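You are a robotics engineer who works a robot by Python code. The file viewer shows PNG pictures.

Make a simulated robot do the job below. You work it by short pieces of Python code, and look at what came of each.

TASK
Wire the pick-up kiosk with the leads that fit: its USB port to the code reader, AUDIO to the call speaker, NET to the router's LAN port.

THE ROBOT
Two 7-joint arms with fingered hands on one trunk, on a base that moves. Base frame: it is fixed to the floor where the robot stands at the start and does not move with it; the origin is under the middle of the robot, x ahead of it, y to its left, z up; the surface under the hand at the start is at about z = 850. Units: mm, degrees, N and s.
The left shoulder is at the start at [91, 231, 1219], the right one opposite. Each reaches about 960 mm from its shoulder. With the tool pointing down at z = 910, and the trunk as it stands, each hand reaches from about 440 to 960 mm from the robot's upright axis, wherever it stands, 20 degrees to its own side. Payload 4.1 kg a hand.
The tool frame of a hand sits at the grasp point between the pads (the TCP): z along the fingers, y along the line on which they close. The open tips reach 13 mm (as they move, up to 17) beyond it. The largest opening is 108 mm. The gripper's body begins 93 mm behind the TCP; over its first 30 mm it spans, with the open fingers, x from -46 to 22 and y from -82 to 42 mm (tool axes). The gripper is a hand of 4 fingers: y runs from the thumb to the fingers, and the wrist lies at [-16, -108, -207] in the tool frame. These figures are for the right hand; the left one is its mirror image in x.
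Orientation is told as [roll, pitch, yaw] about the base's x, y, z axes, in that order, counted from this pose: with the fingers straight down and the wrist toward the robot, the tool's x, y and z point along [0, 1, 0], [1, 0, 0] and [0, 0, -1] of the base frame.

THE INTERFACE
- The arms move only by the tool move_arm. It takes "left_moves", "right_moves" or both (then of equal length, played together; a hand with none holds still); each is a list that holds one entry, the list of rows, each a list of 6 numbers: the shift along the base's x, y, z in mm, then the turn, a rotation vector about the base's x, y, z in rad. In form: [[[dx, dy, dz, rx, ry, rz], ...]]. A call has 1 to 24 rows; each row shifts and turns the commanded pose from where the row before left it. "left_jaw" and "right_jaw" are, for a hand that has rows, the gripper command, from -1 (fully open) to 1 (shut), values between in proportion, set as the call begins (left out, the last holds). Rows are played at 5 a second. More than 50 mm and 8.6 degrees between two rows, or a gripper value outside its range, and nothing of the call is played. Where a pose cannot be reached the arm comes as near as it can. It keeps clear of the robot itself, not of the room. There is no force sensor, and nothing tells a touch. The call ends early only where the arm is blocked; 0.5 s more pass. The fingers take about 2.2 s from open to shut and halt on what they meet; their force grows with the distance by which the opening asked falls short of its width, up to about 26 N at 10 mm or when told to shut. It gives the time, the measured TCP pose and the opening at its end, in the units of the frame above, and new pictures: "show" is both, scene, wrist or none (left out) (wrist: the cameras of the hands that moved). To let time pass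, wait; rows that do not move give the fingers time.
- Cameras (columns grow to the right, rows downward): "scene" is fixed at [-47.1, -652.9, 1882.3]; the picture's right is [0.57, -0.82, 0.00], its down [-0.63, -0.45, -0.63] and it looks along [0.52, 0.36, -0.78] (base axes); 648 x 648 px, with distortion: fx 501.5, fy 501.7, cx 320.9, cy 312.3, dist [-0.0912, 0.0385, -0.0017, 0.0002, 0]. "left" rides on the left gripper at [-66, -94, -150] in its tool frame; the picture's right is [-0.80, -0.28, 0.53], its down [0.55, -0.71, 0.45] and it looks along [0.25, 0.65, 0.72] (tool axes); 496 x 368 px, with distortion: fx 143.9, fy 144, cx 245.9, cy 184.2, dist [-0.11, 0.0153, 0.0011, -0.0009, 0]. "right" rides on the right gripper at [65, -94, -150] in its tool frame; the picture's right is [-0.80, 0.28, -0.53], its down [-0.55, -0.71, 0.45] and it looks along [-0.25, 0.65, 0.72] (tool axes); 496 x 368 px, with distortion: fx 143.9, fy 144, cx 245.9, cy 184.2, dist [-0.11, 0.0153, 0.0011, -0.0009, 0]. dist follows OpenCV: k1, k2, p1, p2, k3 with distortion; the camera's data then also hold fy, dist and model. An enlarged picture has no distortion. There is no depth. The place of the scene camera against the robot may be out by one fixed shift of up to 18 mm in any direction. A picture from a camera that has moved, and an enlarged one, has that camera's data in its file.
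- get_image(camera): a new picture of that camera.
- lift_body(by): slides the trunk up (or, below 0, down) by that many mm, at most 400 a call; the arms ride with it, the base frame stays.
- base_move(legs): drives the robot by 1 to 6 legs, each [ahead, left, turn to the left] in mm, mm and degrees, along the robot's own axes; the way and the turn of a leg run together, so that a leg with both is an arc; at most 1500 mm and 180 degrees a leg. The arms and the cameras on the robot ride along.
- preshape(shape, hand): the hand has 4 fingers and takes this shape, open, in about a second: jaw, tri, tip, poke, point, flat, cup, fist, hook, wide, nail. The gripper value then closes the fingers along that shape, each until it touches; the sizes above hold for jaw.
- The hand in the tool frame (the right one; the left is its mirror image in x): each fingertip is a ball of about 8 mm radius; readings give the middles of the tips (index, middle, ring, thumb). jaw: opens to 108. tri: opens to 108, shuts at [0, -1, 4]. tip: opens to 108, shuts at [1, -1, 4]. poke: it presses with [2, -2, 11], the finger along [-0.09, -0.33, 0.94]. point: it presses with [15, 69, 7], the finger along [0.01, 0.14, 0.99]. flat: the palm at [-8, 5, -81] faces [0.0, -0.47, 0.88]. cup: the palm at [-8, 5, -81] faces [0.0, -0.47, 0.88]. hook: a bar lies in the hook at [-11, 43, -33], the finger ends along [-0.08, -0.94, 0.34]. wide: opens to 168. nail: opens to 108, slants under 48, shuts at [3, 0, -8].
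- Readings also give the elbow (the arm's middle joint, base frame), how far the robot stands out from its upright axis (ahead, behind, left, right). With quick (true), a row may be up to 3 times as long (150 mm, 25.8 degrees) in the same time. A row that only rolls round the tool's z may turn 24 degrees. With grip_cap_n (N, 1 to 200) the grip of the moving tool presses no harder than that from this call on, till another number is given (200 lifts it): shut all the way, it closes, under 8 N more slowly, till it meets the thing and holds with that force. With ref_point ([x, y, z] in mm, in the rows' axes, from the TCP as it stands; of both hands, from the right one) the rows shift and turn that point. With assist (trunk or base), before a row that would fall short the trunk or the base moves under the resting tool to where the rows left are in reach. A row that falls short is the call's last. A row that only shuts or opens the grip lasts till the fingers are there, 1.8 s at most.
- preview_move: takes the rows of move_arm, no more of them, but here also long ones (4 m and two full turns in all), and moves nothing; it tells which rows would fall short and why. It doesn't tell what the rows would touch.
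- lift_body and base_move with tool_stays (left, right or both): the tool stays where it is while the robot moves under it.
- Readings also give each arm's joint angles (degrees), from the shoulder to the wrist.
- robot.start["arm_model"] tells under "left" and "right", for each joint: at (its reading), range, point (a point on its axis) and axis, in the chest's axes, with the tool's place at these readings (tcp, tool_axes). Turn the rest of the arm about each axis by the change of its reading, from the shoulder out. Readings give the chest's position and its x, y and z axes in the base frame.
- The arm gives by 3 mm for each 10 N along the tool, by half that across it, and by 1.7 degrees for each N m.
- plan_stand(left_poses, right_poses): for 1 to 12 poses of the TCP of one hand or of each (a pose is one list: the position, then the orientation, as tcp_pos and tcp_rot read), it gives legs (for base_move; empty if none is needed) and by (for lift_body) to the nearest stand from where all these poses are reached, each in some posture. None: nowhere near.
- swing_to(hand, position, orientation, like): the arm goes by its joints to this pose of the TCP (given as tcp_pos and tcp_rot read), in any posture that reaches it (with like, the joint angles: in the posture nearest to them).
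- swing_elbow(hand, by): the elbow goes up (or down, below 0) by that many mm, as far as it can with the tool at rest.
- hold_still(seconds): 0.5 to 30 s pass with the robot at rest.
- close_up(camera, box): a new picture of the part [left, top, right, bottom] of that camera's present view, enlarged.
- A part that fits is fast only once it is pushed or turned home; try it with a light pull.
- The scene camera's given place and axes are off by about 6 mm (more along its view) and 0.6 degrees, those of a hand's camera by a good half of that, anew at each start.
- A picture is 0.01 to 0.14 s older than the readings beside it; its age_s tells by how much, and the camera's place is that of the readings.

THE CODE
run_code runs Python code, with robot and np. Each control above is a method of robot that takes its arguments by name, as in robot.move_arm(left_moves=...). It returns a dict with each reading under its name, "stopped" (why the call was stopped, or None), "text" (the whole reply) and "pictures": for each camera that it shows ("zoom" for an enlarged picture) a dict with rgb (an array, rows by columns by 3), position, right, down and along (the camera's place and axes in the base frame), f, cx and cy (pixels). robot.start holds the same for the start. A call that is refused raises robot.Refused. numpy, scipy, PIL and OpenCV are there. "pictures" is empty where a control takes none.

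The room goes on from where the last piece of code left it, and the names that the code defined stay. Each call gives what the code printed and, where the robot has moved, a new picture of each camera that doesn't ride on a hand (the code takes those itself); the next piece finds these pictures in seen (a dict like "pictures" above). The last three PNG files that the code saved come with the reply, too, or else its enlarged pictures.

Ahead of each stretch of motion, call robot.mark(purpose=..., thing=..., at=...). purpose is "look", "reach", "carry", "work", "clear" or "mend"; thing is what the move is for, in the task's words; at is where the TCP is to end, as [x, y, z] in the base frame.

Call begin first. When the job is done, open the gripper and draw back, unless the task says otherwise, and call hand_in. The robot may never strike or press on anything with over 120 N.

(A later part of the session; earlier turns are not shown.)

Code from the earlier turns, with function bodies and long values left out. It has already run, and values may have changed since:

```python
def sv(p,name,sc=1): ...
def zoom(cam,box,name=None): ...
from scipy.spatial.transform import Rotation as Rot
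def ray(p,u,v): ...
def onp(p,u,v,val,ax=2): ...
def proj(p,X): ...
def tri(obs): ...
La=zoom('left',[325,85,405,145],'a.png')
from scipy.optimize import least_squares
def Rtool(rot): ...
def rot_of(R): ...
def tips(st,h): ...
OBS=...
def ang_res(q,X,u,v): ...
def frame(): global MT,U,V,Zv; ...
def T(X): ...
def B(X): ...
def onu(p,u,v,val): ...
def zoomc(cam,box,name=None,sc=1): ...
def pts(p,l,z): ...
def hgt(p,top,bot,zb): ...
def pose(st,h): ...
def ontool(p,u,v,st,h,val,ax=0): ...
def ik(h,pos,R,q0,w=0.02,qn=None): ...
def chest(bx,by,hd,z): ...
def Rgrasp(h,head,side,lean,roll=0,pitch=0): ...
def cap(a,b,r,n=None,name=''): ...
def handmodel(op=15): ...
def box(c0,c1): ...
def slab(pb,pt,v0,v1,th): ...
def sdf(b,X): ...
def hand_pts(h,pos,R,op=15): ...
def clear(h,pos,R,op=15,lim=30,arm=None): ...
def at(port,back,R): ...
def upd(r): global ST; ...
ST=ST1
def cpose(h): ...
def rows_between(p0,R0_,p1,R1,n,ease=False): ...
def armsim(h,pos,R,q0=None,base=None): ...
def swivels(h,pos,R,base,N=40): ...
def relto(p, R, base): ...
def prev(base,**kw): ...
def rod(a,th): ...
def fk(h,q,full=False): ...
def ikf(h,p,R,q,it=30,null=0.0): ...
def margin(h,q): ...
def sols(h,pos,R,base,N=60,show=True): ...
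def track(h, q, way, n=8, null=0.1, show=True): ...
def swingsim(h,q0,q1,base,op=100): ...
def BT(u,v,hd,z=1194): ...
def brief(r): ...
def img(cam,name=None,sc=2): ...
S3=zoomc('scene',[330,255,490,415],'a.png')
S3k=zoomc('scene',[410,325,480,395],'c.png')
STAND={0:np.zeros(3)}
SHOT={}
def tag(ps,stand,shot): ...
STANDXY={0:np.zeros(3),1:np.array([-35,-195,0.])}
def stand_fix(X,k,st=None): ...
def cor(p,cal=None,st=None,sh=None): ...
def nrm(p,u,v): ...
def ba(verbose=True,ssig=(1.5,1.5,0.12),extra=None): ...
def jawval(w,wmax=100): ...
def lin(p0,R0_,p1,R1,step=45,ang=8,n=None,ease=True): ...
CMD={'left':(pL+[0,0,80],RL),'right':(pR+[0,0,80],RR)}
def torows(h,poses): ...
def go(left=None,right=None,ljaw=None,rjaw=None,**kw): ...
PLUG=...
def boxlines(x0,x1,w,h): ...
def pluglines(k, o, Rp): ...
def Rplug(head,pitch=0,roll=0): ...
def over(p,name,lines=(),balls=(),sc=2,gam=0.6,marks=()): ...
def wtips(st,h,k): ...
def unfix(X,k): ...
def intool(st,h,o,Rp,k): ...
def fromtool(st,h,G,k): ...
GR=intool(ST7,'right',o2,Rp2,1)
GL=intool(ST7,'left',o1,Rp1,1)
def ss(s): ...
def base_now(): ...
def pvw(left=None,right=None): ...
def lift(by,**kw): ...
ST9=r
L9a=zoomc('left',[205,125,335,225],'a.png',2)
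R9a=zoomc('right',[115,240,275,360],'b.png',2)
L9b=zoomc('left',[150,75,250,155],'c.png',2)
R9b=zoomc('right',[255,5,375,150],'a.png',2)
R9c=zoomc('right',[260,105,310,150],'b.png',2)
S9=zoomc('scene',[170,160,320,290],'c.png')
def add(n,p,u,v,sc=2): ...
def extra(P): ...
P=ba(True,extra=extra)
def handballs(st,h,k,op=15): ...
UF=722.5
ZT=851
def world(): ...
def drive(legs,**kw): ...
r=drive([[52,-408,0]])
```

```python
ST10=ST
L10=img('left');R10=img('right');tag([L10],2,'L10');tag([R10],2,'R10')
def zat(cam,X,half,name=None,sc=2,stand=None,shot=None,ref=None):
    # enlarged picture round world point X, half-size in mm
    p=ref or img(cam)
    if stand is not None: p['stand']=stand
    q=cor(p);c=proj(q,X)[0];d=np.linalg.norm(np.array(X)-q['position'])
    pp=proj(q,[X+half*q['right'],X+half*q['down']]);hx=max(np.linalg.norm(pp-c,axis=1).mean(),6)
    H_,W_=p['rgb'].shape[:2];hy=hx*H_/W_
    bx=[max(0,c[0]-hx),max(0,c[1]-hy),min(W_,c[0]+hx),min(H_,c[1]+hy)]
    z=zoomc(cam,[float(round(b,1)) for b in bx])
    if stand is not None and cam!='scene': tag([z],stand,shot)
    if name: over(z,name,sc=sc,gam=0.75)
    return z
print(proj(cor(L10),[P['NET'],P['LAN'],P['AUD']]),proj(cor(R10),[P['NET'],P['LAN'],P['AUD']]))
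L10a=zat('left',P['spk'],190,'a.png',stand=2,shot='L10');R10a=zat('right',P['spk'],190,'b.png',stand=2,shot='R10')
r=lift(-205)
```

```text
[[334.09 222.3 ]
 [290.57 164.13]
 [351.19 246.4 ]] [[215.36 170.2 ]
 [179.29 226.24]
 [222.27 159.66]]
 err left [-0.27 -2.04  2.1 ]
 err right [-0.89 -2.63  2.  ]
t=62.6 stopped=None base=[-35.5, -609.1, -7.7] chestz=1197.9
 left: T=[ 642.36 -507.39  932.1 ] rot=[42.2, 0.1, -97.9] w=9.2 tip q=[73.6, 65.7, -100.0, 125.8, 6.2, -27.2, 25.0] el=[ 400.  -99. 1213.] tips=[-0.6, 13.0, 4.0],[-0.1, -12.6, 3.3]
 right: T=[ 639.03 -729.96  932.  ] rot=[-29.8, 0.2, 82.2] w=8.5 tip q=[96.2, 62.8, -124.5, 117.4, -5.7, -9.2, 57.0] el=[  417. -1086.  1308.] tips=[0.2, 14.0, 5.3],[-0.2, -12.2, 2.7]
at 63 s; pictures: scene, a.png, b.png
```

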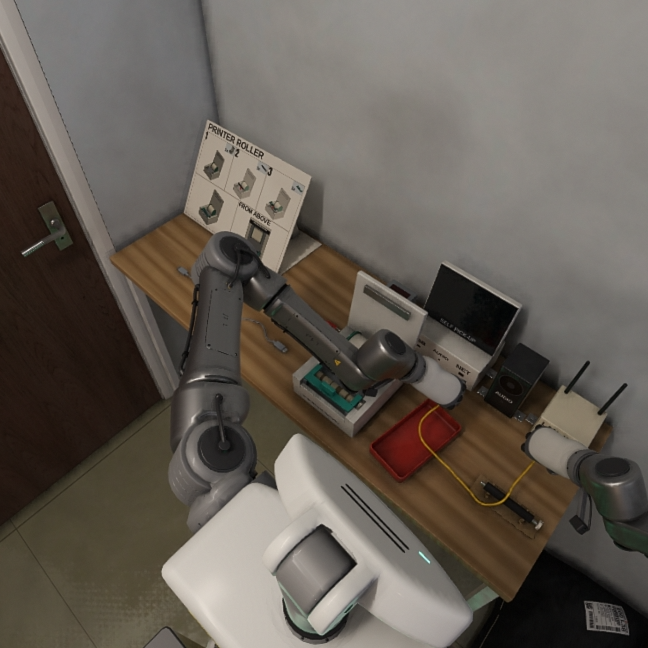

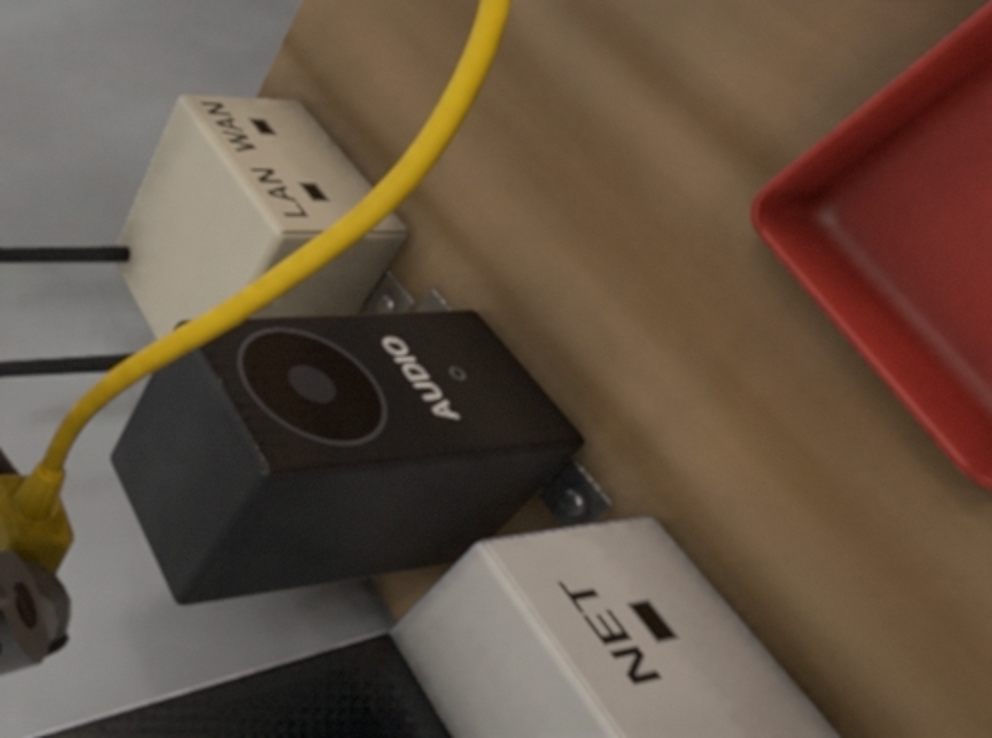

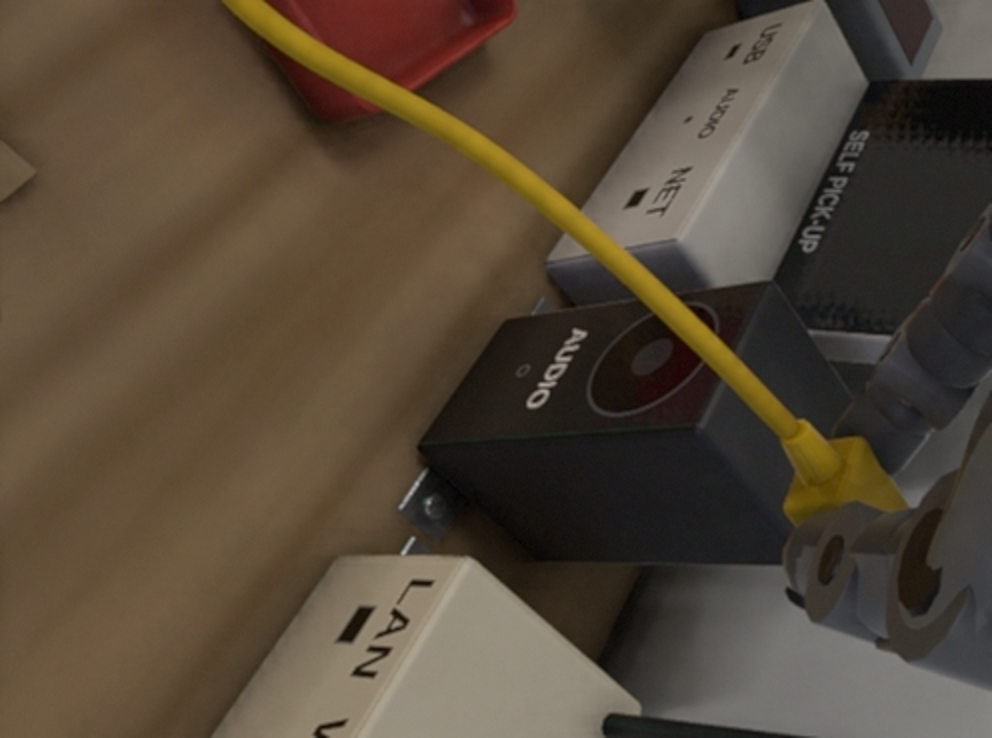

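```python
ST11=ST
for n,uv in dict(NET=(653,621),spk=(458,373),spkC=(313,384),LAN=(314,192),WAN=(262,126),kTR=(478,543),kBR=(653,519)).items(): add(n,L10a,*uv)
for n,uv in dict(NET=(636,199),AUD=(688,120),USB=(734,51),spk=(523,371),spkC=(653,356),LAN=(356,624)).items(): add(n,R10a,*uv)
add('USB',S3k,77,191,1)
L11=img('left');R11=img('right');tag([L11],2,'L11');tag([R11],2,'R11')
oR,RpR=fromtool(ST11,'right',GR,2);oL,RpL=fromtool(ST11,'left',GL,2)
L11a=zat('left',(oR+P['LAN'])/2-10*U,70,'a.png',stand=2,shot='L11',ref=L11)
R11a=zat('right',(oL+P['NET'])/2-10*U,70,'b.png',stand=2,shot='R11',ref=R11)
S11=zoomc('scene',[410,370,560,540],'c.png')
```

```text
at 63 s; pictures: a.png, b.png, c.png
```

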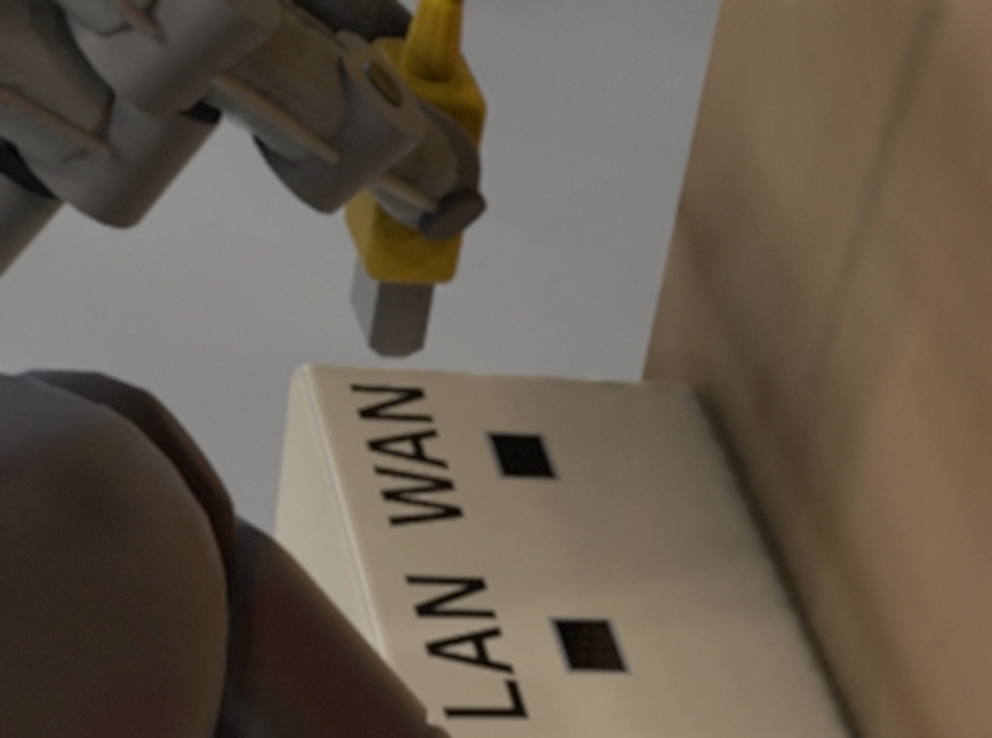

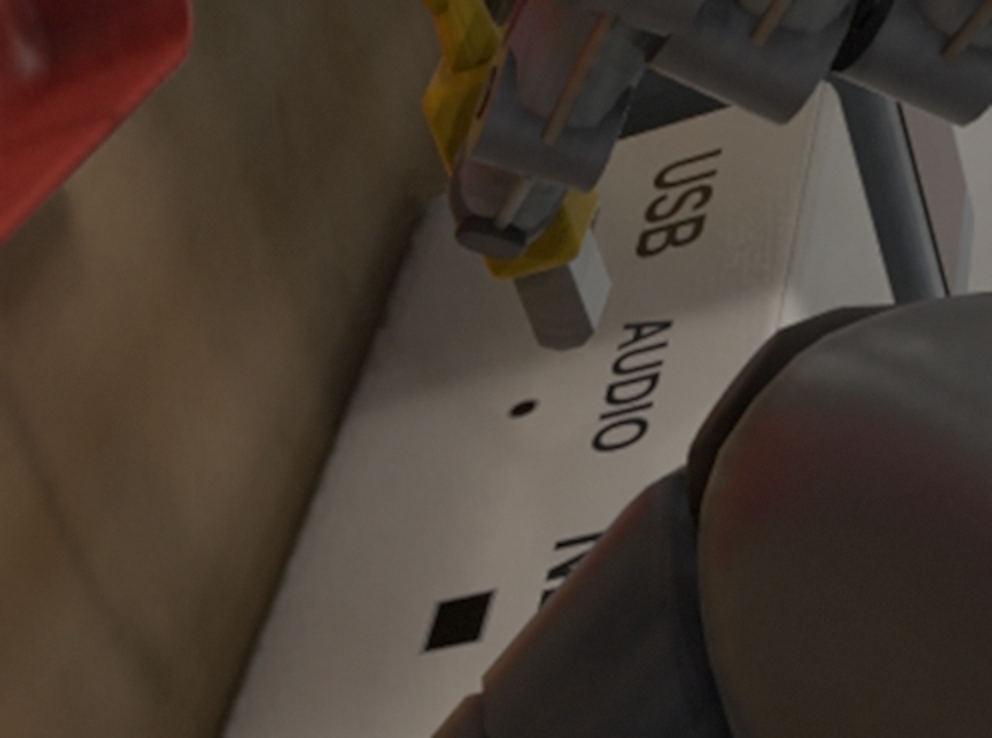

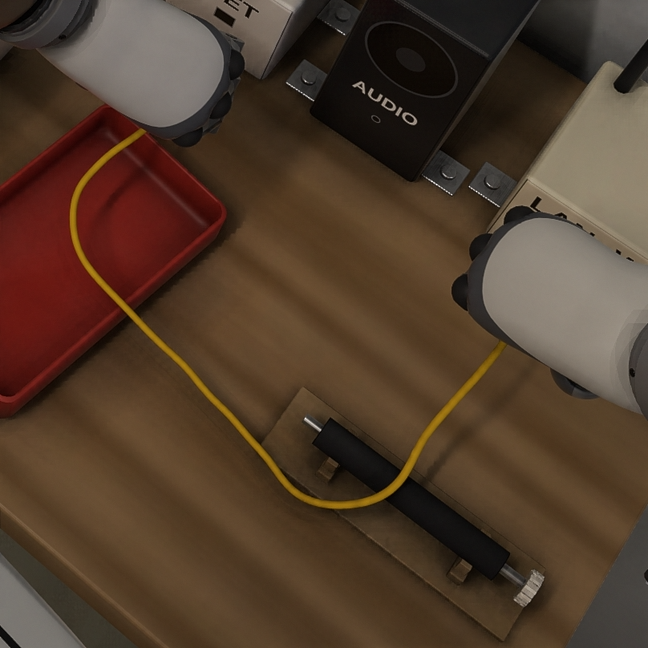

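```python
over(L11,'a.png',gam=0.8);over(R11,'b.png',gam=0.8)
S11b=zoomc('scene',[460,460,550,545],'c.png')
```

```text
at 63 s; pictures: a.png, b.png, c.png
```

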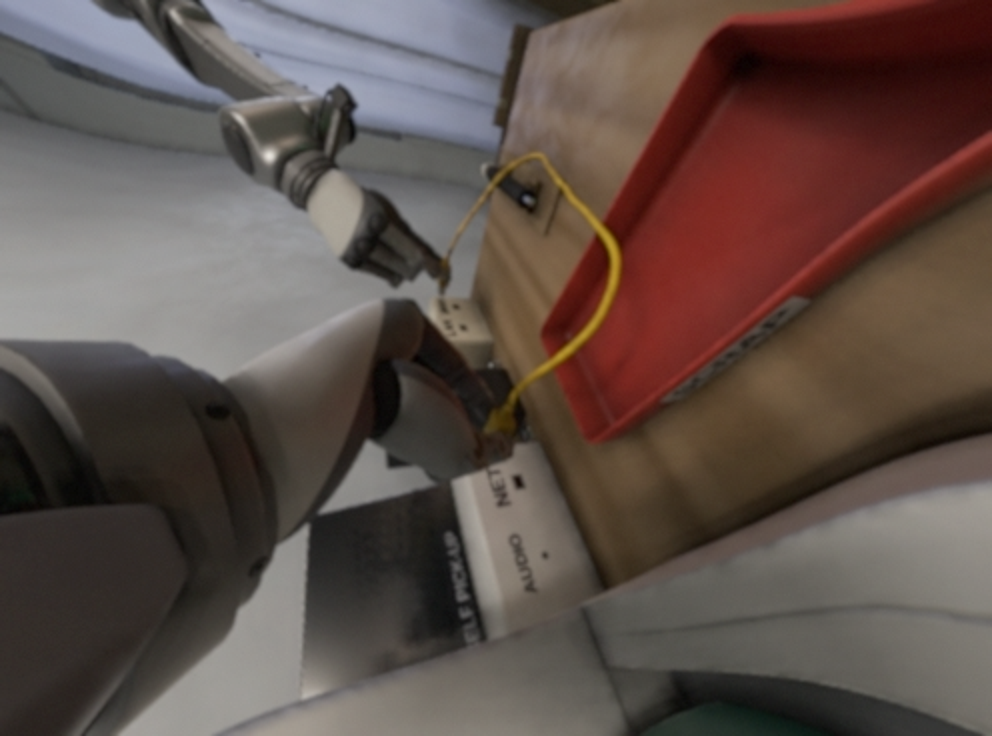

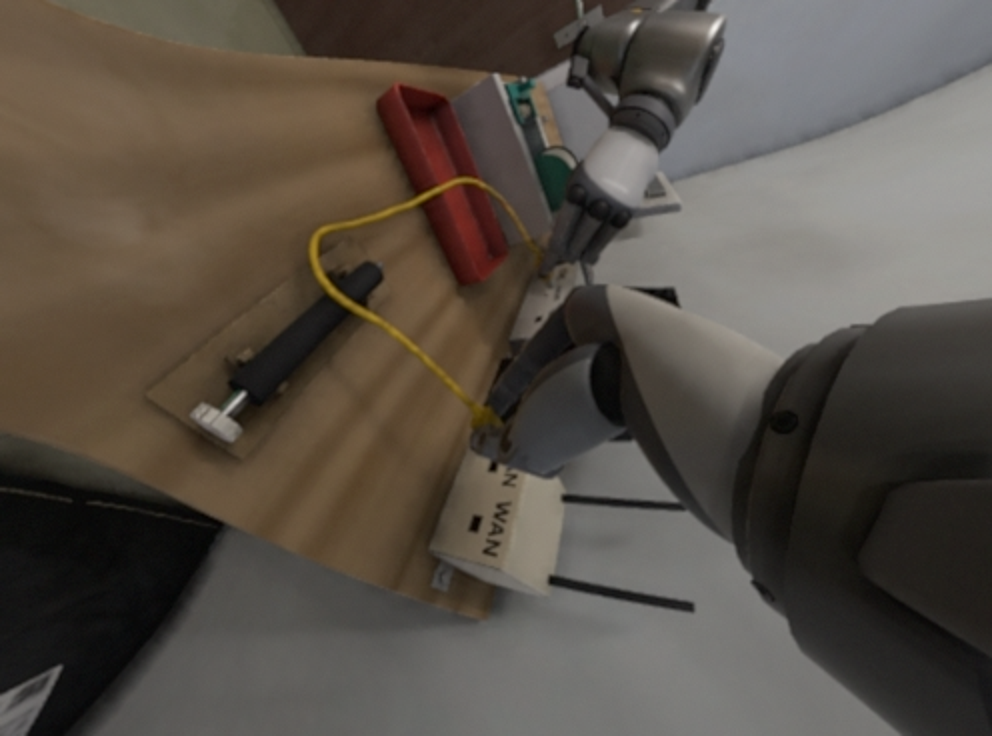

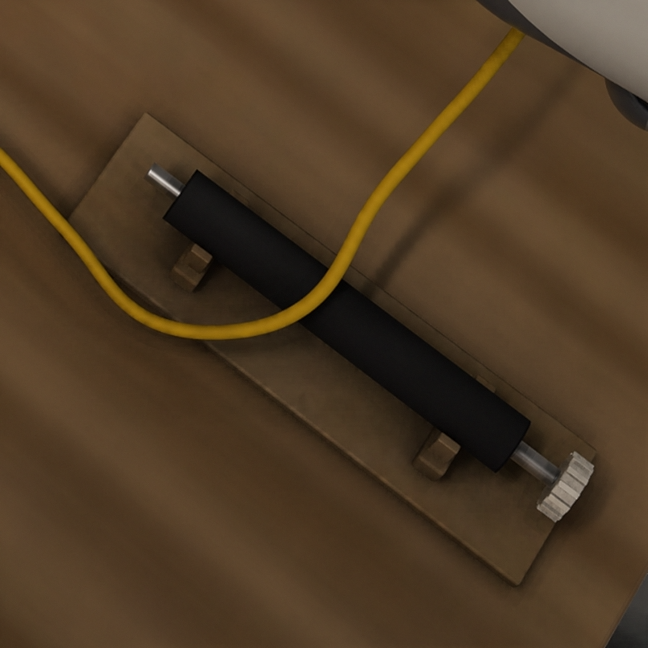

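```python
add('LAN',L11a,590,645);add('WAN',L11a,523,456);add('NET',R11a,459,622);add('AUD',R11a,523,409)
def extra(P):
    z=P['y2t'][2];t={k:T(P[k]) for k in ('NET','AUD','spk','LAN','WAN','RD','USB')}
    e=[(P['y1t'][2]-z)/.5,(P['g1t'][2]-z+2)/.5,(P['g2t'][2]-z+2)/.5,(P['r1'][2]-z+5.5)/.7,(P['r2tip'][2]-z+5.5)/.7,(P['r1tip'][2]-z+5.5)/.7,(z-861.5)/0.7]
    e+=[(t[k][2]-t['NET'][2])/.3 for k in ('AUD','spk','LAN','WAN','RD','USB')]+list((t['USB']+t['NET']-2*t['AUD'])[:2]/0.3)
    return e
def ports():
    for n in ('RD','USB','AUD','NET','spk','LAN','WAN'): print(n,T(P[n]),tri([(cor(p),u,v) for p,u,v in OBS[n]])[1])
P=ba(False,extra=extra);ports()
oR,RpR=fromtool(ST11,'right',GR,2);oL,RpL=fromtool(ST11,'left',GL,2)
pa=zat('left',oR-10*U,28,'a.png',stand=2,shot='L11',ref=L11)
pb=zat('right',oR-20*U,24,'b.png',stand=2,shot='R11',ref=R11)
```

```text
{'scene': array([ 8.72,  8.96, -4.38,  0.15,  0.61,  0.12]), 'left': array([ 0.79, -1.51, -4.52, -0.07, -0.03, -0.25]), 'right': array([-1.52,  3.61,  0.32,  0.11, -0.14, -0.04])} {0: array([0., 0., 0.]), 1: array([ 1.78, -0.46, -0.03]), 2: array([-0.29, -0.48, -0.05])} cost 69.478506192635 n 156
RD [ 727.08 -258.5   889.78] [0.2, 0.2]
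USB [ 724.05 -376.58  889.79] [0.2, 0.2]
AUD [ 723.81 -437.88  889.85] [0.1, 0.4, 0.1, 0.6, 0.4]
NET [ 723.56 -499.29  889.78] [0.3, 0.7, 0.3, 0.2, 0.8, 0.3]
spk [ 722.   -608.03  889.76] [0.3, 0.7, 0.4, 0.3]
LAN [ 720.98 -722.11  889.78] [0.1, 0.6, 0.9, 0.5, 0.3, 0.3, 0.8]
WAN [ 720.6 -774.5  889.8] [0.2, 0.4, 0.5, 0.4, 0.5]
at 63 s; pictures: a.png, b.png
```

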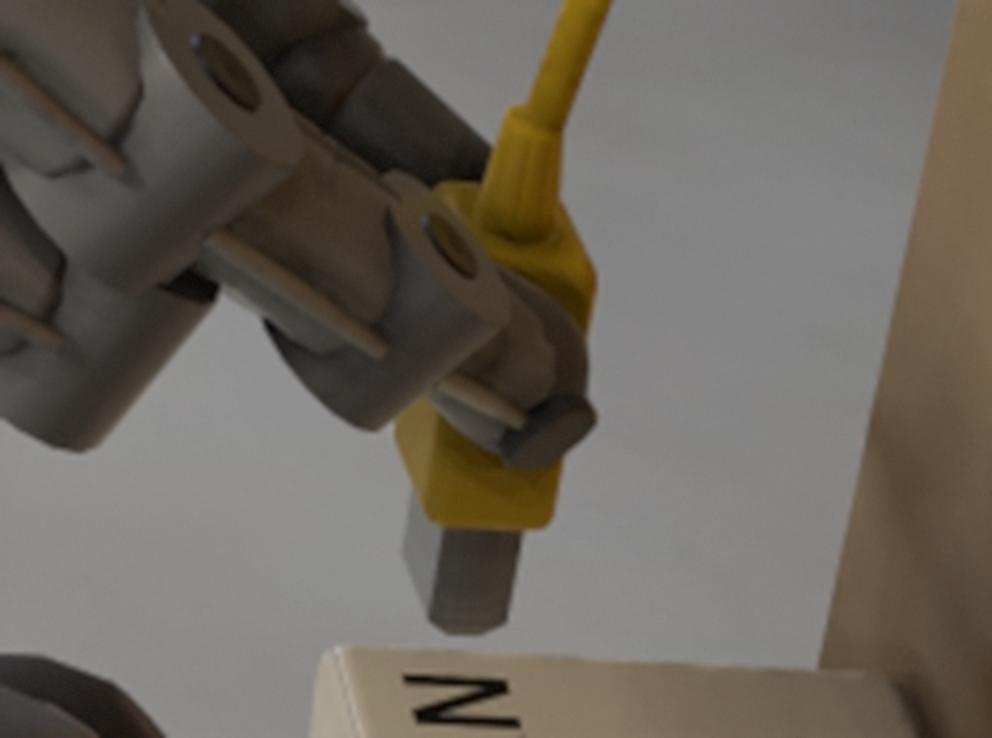

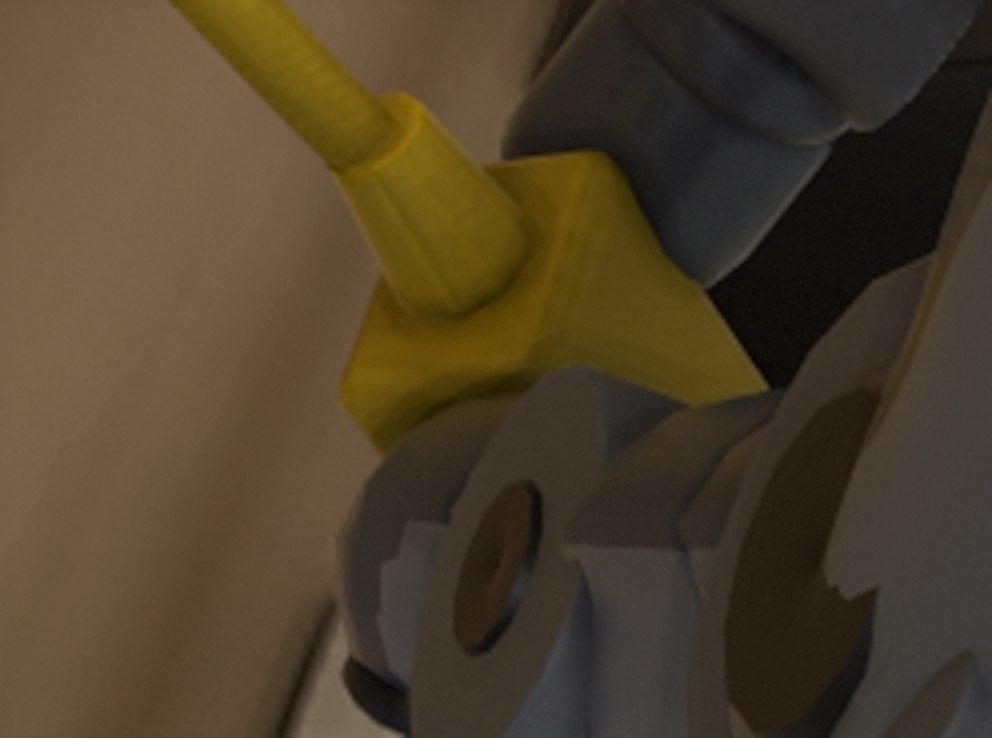

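```python
pc=zat('right',oL-10*U,32,'a.png',stand=2,shot='R11',ref=R11)
pd=zat('left',oL-20*U,24,'b.png',stand=2,shot='L11',ref=L11)
```

```text
at 63 s; pictures: a.png, b.png
```

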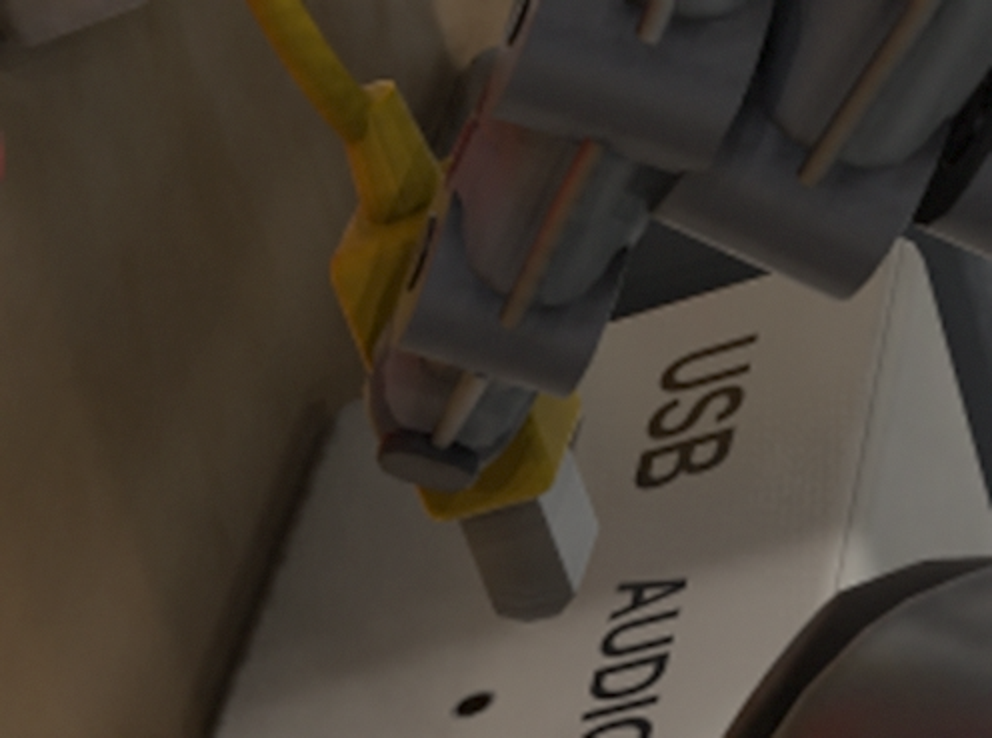

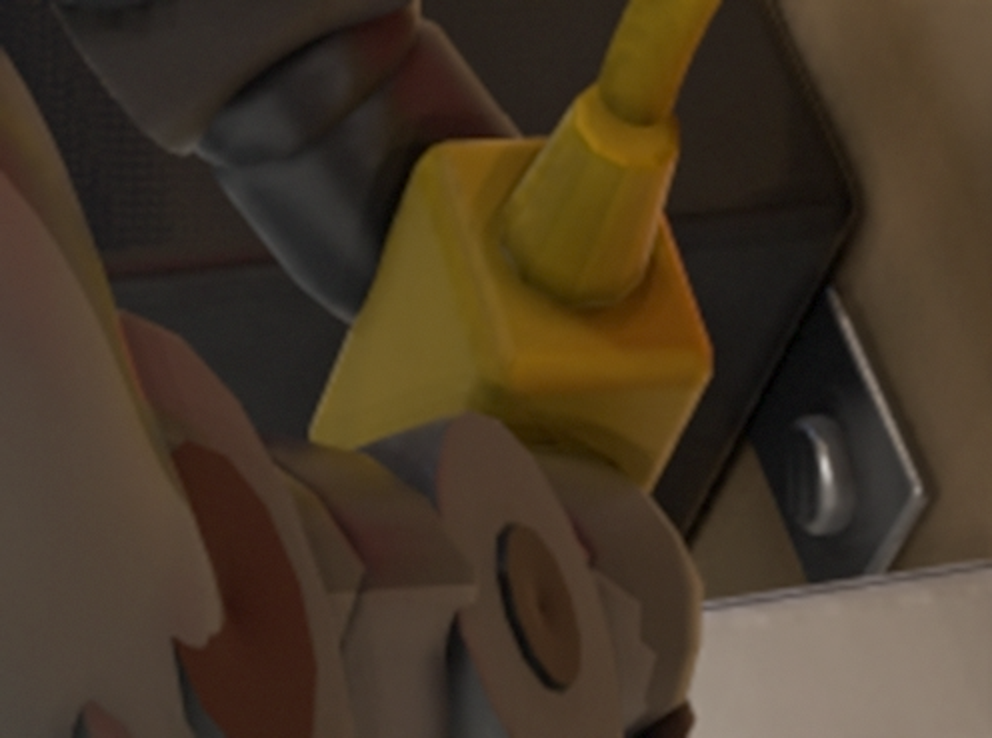

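```python
def ppt(n,d):
    L,Wd,H,tl,tw,th,rl=d;e=0.45
    if n=='rel': return np.array([-L-rl,0,0])
    if n=='tip': return np.array([tl+2,0,0])
    if n=='f0': return np.zeros(3)
    if n=='r0': return np.array([-L,0,0])
    k,sy,sz=n[0],(1 if n[1]=='+' else -1),(1 if n[2]=='t' else -1)
    return {'c':np.array([tl,sy*tw/2,sz*th/2]),'f':np.array([-e,sy*(Wd/2-e),sz*(H/2-e)]),'r':np.array([-L+e,sy*(Wd/2-e),sz*(H/2-e)])}[k]
DIM={'y':np.array([28,15.5,11.5,10,11.5,7.8,10.]),'g':np.array([27.5,15,9,9,12,4.5,10.]),'r':np.array([28,11,11,12,3.5,3.5,10.])}
def fitplug(k,obs,o,Rp,freedim=False,sig=(3,3,3,8,8,8),verbose=True):
    Q=[(cor(p),n,np.array([(u+.5)/2-.5,(v+.5)/2-.5]) if p['cam']!='scene' else np.array([u,v])) for p,n,u,v in obs]
    def f(x):
        d=DIM[k]+x[6:]*freedim;R=Rp@Rot.from_rotvec(np.radians(x[3:6])).as_matrix();oo=o+Rp@x[:3];res=[x[:6]/sig,x[6:]/0.7]
        for q,n,uv in Q:
            X=oo+R@ppt(n,d);res.append((proj(q,X)[0]-uv)*np.linalg.norm(X-q['position'])/q['f']/0.3)
        return np.concatenate(res)
    s=least_squares(f,np.zeros(13),loss='soft_l1');x=s.x;R=Rp@Rot.from_rotvec(np.radians(x[3:6])).as_matrix();oo=o+Rp@x[:3]
    e=Rot.from_matrix(MT.T@R).as_euler('xyz',degrees=True)
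    if verbose: print('plug at',T(oo),'roll,pitch(up),head',np.array([e[0],-e[1],e[2]]),'delta',x[:6],'dims',DIM[k]+x[6:]*freedim,'\n res',(np.linalg.norm(s.fun[13:].reshape(-1,2),axis=1)*0.3).round(1))
    return oo,R,DIM[k]+x[6:]*freedim
obsR=[(pa,'c+t',430,619),(pa,'c+b',506,622),(pa,'c-t',403,550),(pa,'f+t',432,520),(pa,'f+b',549,526),(pa,'f-t',396,430),(pa,'r+b',596,278),(pa,'r-t',437,185),(pa,'rel',538,120),(pb,'rel',378,130),(pb,'r+t',603,155),(pb,'r-b',342,393),(pb,'r-t',540,348)]
obsL=[(pc,'c-t',574,597),(pc,'c-b',498,612),(pc,'c+t',598,522),(pc,'f-t',553,487),(pc,'f-b',432,518),(pc,'f+t',581,405),(pc,'r-b',331,265),(pc,'rel',368,112),(pd,'rel',628,125),(pd,'r-t',432,146),(pd,'r+b',711,362),(pd,'r+t',505,375),(pd,'f-t',310,435)]
fR=fitplug('y',obsR,oR,RpR,True);fL=fitplug('y',obsL,oL,RpL,True)
DIM['y']=(fR[2]+fL[2])/2
fR=fitplug('y',obsR,oR,RpR);fL=fitplug('y',obsL,oL,RpL)
GR=intool(ST11,'right',fR[0],fR[1],2);GL=intool(ST11,'left',fL[0],fL[1],2)
for n,p,l in (('NET',R11a,[(440,603),(495,591),(479,639),(423,651)]),('LAN',L11a,[(553,619),(612,619),(628,671),(568,671)]),('NETs',S3k,[(452*2,428*2),(497*2,459*2),(491*2,479*2),(443*2,449*2)])):
    print(n,[T(onu(cor(p),u/2,v/2,T(P[n[:3]])[0]))[1:] for u,v in l])
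```

```text
plug at [ 661.95 -732.43  925.21] roll,pitch(up),head [-5.6   1.35 -4.55] delta [ 1.85  0.13  1.28 -5.33 -1.46 -3.77] dims [27.5  15.17 12.36 11.69 11.57  7.66 10.34] 
 res [0.  0.1 0.2 0.1 0.1 0.5 0.2 0.1 0.1 0.1 0.2 0.1 0.9]
plug at [ 661.43 -507.82  926.31] roll,pitch(up),head [2.81 1.77 0.5 ] delta [-1.06 -0.87 -1.28  2.72 -1.74  1.21] dims [27.62 15.44 12.27 11.26 12.2   7.69  9.19] 
 res [0.5 0.1 0.1 0.5 0.3 0.4 0.3 0.5 0.5 0.1 0.2 0.2 0.2]
plug at [ 661.83 -732.06  925.31] roll,pitch(up),head [-5.51  1.53 -3.99] delta [ 1.73  0.5   1.38 -5.24 -1.66 -3.22] dims [27.56 15.3  12.32 11.47 11.88  7.67  9.76] 
 res [0.  0.1 0.3 0.1 0.1 0.6 0.3 0.2 0.5 0.2 0.4 0.2 0.8]
plug at [ 661.42 -507.72  926.27] roll,pitch(up),head [3.07 1.66 0.66] delta [-1.07 -0.77 -1.32  2.99 -1.62  1.37] dims [27.56 15.3  12.32 11.47 11.88  7.67  9.76] 
 res [0.4 0.1 0.3 0.5 0.2 0.4 0.3 1.  0.2 0.1 0.2 0.3 0.3]
NET [array([-493.19,  885.48]), array([-493.18,  894.84]), array([-505.61,  894.39]), array([-505.71,  885.04])]
LAN [array([-728.16,  894.21]), array([-728.54,  884.44]), array([-714.98,  885.  ]), array([-714.73,  894.71])]
NETs [array([-492.67,  894.51]), array([-506.12,  894.02]), array([-506.71,  885.08]), array([-492.57,  884.4 ])]
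at 63 s; pictures: none, as the robot has not moved
```

```python
def handmodel(op=15):
    g=op/2+7
    H=cap((1,g,3.5),(2,g+6,-12),8,name='idx')+cap((2,g+6,-12),(4,g+15,-36),9.5,name='idxP')+cap((4,g+15,-36),(9,36,-88),(10,11),name='idxK')
    H+=cap((-11,39,-88),(-10,34,-36),10,name='mid')+cap((-10,34,-36),(-10,8,-32),9,name='mid')+cap((-10,8,-32),(-10,-4,-51),8.5,name='mid')
    H+=cap((-30,35,-88),(-28,26,-42),10,name='ring')+cap((-28,26,-42),(-28,0,-40),9,name='ring')+cap((-28,0,-40),(-27,-8,-59),8.5,name='ring')
    H+=cap((0.5,-g,3),(0,-g-6,-15),(8,10),name='th')+cap((0,-g-6,-15),(0,-g-14,-46),(10,13),name='thP')+cap((2,-g-14,-58),(4,-30,-92),(15,19),name='thB')
    for x0,x1 in ((7,-2),(-10,-16),(-28,-30)): H+=cap((x0,28,-98),(x1,-34,-128),(14,17),name='palm')
    H+=cap((-16,-58,-140),(-16,-70,-156),34,name='flange')+cap((-16,-92,-185),(-16,-112,-211),46,name='wrist')
    H+=cap((66,-96,-154),(67,-105,-164),13,name='cam')+cap((60,-100,-160),(20,-80,-160),7,name='camarm')
    return H
def tcp_for(h,G,o,Rp,k):
    R=Rp@G[1].T;t=o-R@G[0];s=STAND[k];Rz=rod([0,0,1],np.radians(s[2]));return unfix(t,k),Rz.T@R
FH=-0.5;RP0=Rplug(FH);AX=RP0[:,0]
def cmd_for(h,p,R):
    pm,Rm=cpose(h);return p-(pm-CMD[h][0]),R@Rm.T@CMD[h][1]
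def armpts(h,p,R):
    cp,Rc=np.array(ST['chest position']),np.array(ST['chest axes']).T
    q,e=ikf(h,Rc.T@(p-cp),Rc.T@R,ST[h+'_joint angles']);t,Rt,Pj,Aj=fk(h,q,True)
    a5=Aj[4];w=Pj[5];off=(Pj[4]-w)-a5*((Pj[4]-w)@a5)
    return q,(cp+Rc@Pj[3],cp+Rc@(w+off))
for h,G,port in (('left',GL,'NET'),('right',GR,'LAN')):
    for back in (19,0):
        p,R=tcp_for(h,G,P[port]-back*AX,RP0,2);q,arm=armpts(h,p,R);print(h,back,T(p),rot_of(R),q.round(),clear(h,p,R,lim=40,arm=arm))
```

```text
left 19 [ 685.66 -498.02  896.18] [ 40.62  -3.01 -99.06] [ 69.  62. -97. 113.   6. -15.  24.] ['table:th=34', 'prn:cam=27', 'roll:fore=23', 'lid:flange=14', 'kiosk:th=27']
left 0 [ 704.66 -498.17  896.18] [ 40.62  -3.01 -99.06] [ 70.  61. -98. 109.   8. -13.  23.] ['table:th=34', 'prn:cam=27', 'roll:fore=18', 'lid:flange=1', 'kiosk:th=8']
right 19 [ 679.34 -721.93  896.99] [-28.6   -5.39  85.71] [  82.   60. -111.  102.  -13.    5.   58.] ['table:th=34', 'router:ring=31']
right 0 [ 698.34 -722.07  896.99] [-28.6   -5.39  85.71] [  82.   58. -110.   98.  -10.    7.   57.] ['table:th=34', 'router:th=12']
at 63 s; pictures: none, as the robot has not moved
```

```python
RPL=Rplug(FH,0,2.0)
tl_=cmd_for('left',*tcp_for('left',GL,P['NET']-19.5*AX,RPL,2));tr_=cmd_for('right',*tcp_for('right',GR,P['LAN']-19.5*AX,RP0,2))
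def arc(h,t,n=8):
    p0,R0_=CMD[h];w=Rot.from_matrix(t[1]@R0_.T).as_rotvec();d=t[0]-p0;out=[]
    for s in np.linspace(0,1,n+1)[1:]:
        e=ss(s);out.append((p0+d*[ss(min(1,s*1.15)),ss(min(1,s*1.15)),e],Rot.from_rotvec(w*e).as_matrix()@R0_))
    return out
r=go(left=arc('left',tl_),right=arc('right',tr_))
ST12=r
L12=img('left');R12=img('right');tag([L12],2,'L12');tag([R12],2,'R12')
oR,RpR=fromtool(ST12,'right',GR,2);oL,RpL=fromtool(ST12,'left',GL,2);print(T(oR-P['LAN']),T(oL-P['NET']))
def portlines(n,w=12.8,h=9.0):
    c=[P[n]+RP0@[0,a*w/2,b*h/2] for a,b in ((-1,-1),(1,-1),(1,1),(-1,1))];return [(c[i],c[i-1]) for i in range(4)]
def setplug(k):
    d=DIM[k];PLUG[k].update(L=d[0],W=d[1],H=d[2],tl=d[3],tw=d[4],th=d[5])
setplug('y')
pa=zat('left',oR,32,stand=2,shot='L12',ref=L12);over(pa,'a.png',pluglines('y',oR,RpR)+portlines('LAN'))
pc=zat('right',oL,36,stand=2,shot='R12',ref=R12);over(pc,'b.png',pluglines('y',oL,RpL)+portlines('NET'))
S12=zoomc('scene',[370,310,560,540],'c.png')
```

```text
err left [-1.68 -0.52  0.03] [ 0.01 -0.03  0.16]
 err right [ 0.13 -1.18  0.91] [-0.09 -0.01 -0.11]
t=65.5 stopped=None base=[-35.5, -609.1, -7.7] chestz=1198.2
 left: T=[ 683.75 -496.72  894.1 ] rot=[40.4, -1.1, -98.9] w=8.1 tip q=[70.5, 62.9, -98.9, 114.7, 7.5, -17.4, 22.7] el=[ 409. -105. 1190.] tips=[-0.9, 11.8, 4.0],[-0.1, -14.8, 4.1]
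 right: T=[ 679.86 -720.47  895.9 ] rot=[-28.8, -5.5, 85.5] w=8.4 tip q=[82.5, 60.2, -111.7, 104.6, -6.5, 1.9, 52.2] el=[  425. -1090.  1238.] tips=[0.2, 14.0, 5.3],[1.4, -11.7, 2.0]
 >> ["left joints allow a turn about the tool's z of: [50.0, -160.0]", "right joints allow a turn about the tool's z of: [180.0, -270.0]"]
[-18.45   1.54  -1.01] [-20.93   1.74  -2.13]
at 65 s; pictures: scene, a.png, b.png, c.png
```

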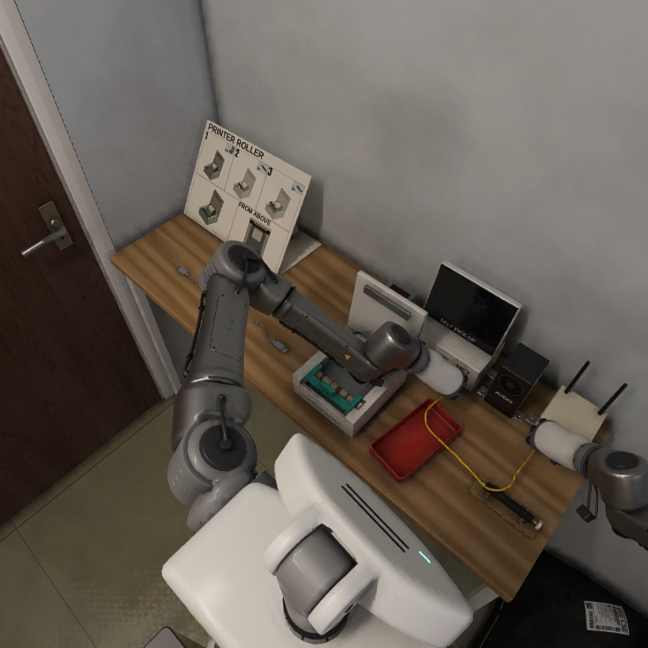

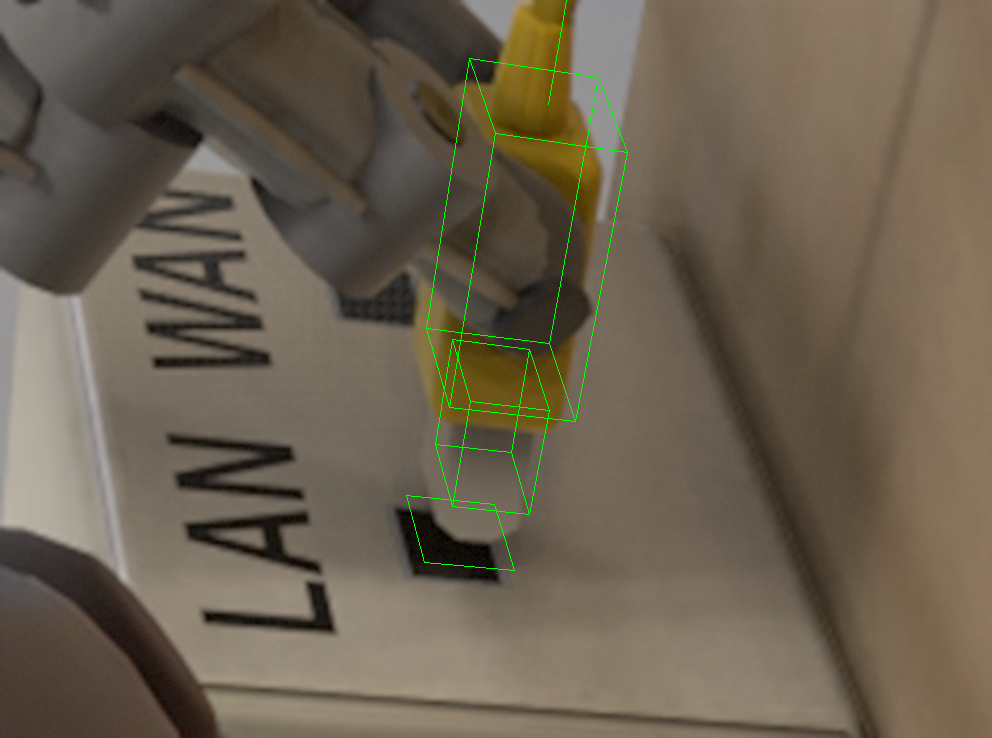

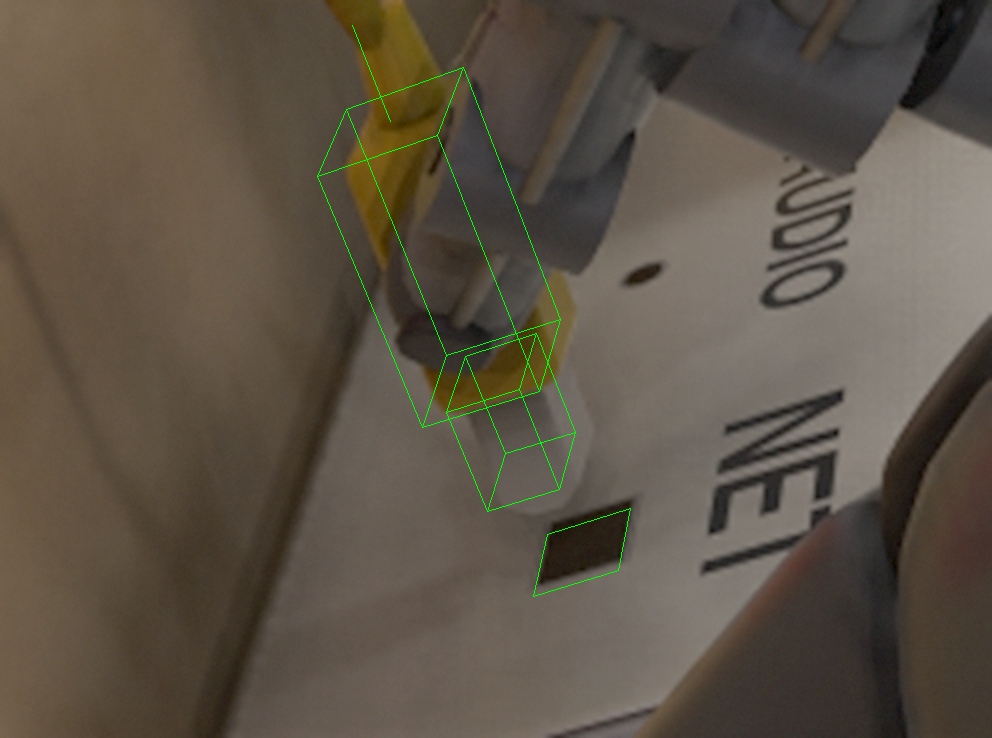

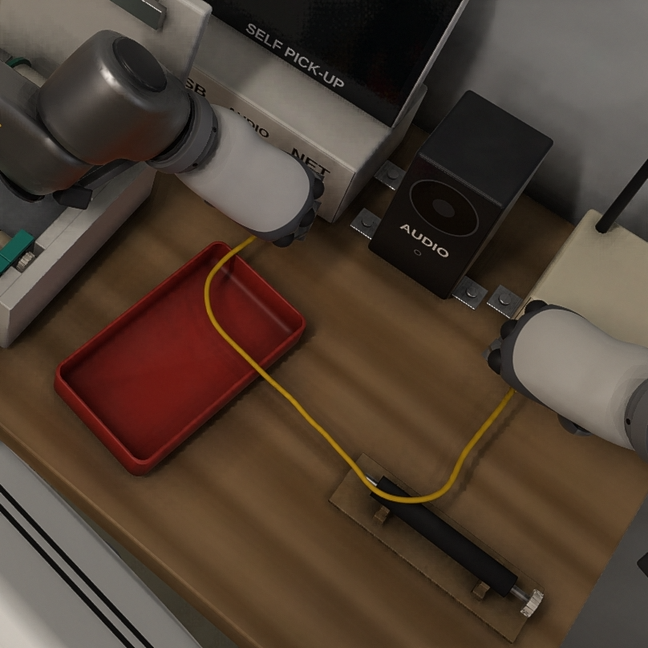

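```python
def fixshot(p,pairs):
    # turn the shot so that known world points fall on their pixels (2x coordinates)
    k=p['shot']
    def f(x):
        sh=dict(SHOT);sh[k]=x;q=cor(p,sh=sh);res=[x/[.4,.4,.4,.15,.15,.15]]
        for X,u,v in pairs: res.append((proj(q,X)[0]-[(u+.5)/2-.5,(v+.5)/2-.5])*np.linalg.norm(X-q['position'])/q['f']/0.15)
        return np.concatenate(res)
    s=least_squares(f,SHOT[k]);SHOT[k]=s.x;print(k,'shot',s.x,'res',(s.fun[6:]*0.15).round(1))
def pc_(n,a,b,w=12.8,h=9.0): return P[n]+RP0@[0,a*w/2,b*h/2]
fixshot(pa,[(pc_('LAN',-1,1),394,508),(pc_('LAN',1,1),412,576),(pc_('LAN',1,-1),501,582)])
fixshot(pc,[(pc_('NET',1,-1),547,529),(pc_('NET',1,1),634,500),(pc_('NET',-1,1),619,564),(pc_('NET',-1,-1),538,587)])
sg=(0.6,0.8,0.8,1.5,1.5,1.5)
fR=fitplug('y',[(pa,'c+t',440,523),(pa,'c+b',520,530),(pa,'f+t',440,422),(pa,'f+b',555,427),(pa,'r+b',600,168),(pa,'f-t',414,338),(pa,'rel',547,14)],oR,RpR,sig=sg)
fL=fitplug('y',[(pc,'c-b',501,503),(pc,'c-t',574,490),(pc,'c+t',594,428),(pc,'f-b',440,408),(pc,'f-t',556,380),(pc,'f+t',575,310),(pc,'r-b',346,166)],oL,RpL,sig=sg)
def tiperr(f,port,k='y'): return RP0.T@(f[0]+f[1]@[DIM[k][3]+2,0,0]-P[port])
print('R tip',tiperr(fR,'LAN'),'L tip',tiperr(fL,'NET'))
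over(pa,'a.png',pluglines('y',*fR[:2])+portlines('LAN'));over(pc,'b.png',pluglines('y',*fL[:2])+portlines('NET'))
pe=zat('right',B([640,-420,1010]),120,'c.png',stand=2,shot='R12',ref=R12)
```

```text
L12 shot [ 0.19 -0.17 -0.02  0.15  0.16  0.08] res [-0.  -0.  -0.  -0.1  0.1  0.1]
R12 shot [-0.04  0.12  0.03 -0.09 -0.03  0.03] res [ 0.3 -0.2 -0.2  0.1  0.1 -0.1 -0.2  0.2]
plug at [ 702.63 -720.28  889.02] roll,pitch(up),head [-0.56 -0.6  -0.85] delta [ 0.08  0.29  0.25 -0.68  0.8  -0.12] dims [27.56 15.3  12.32 11.47 11.88  7.67  9.76] 
 res [0.1 0.4 0.5 0.2 0.2 0.5 0.4]
plug at [ 703.04 -497.78  889.24] roll,pitch(up),head [ 3.02 -1.28 -0.65] delta [ 0.4  -0.17  1.59  1.11  1.09 -0.36] dims [27.56 15.3  12.32 11.47 11.88  7.67  9.76] 
 res [0.1 0.6 0.2 0.4 0.5 0.2 0.1]
R tip [-4.9   1.59 -0.9 ] L tip [-7.07  1.29 -0.85]
at 65 s; pictures: a.png, b.png, c.png
```

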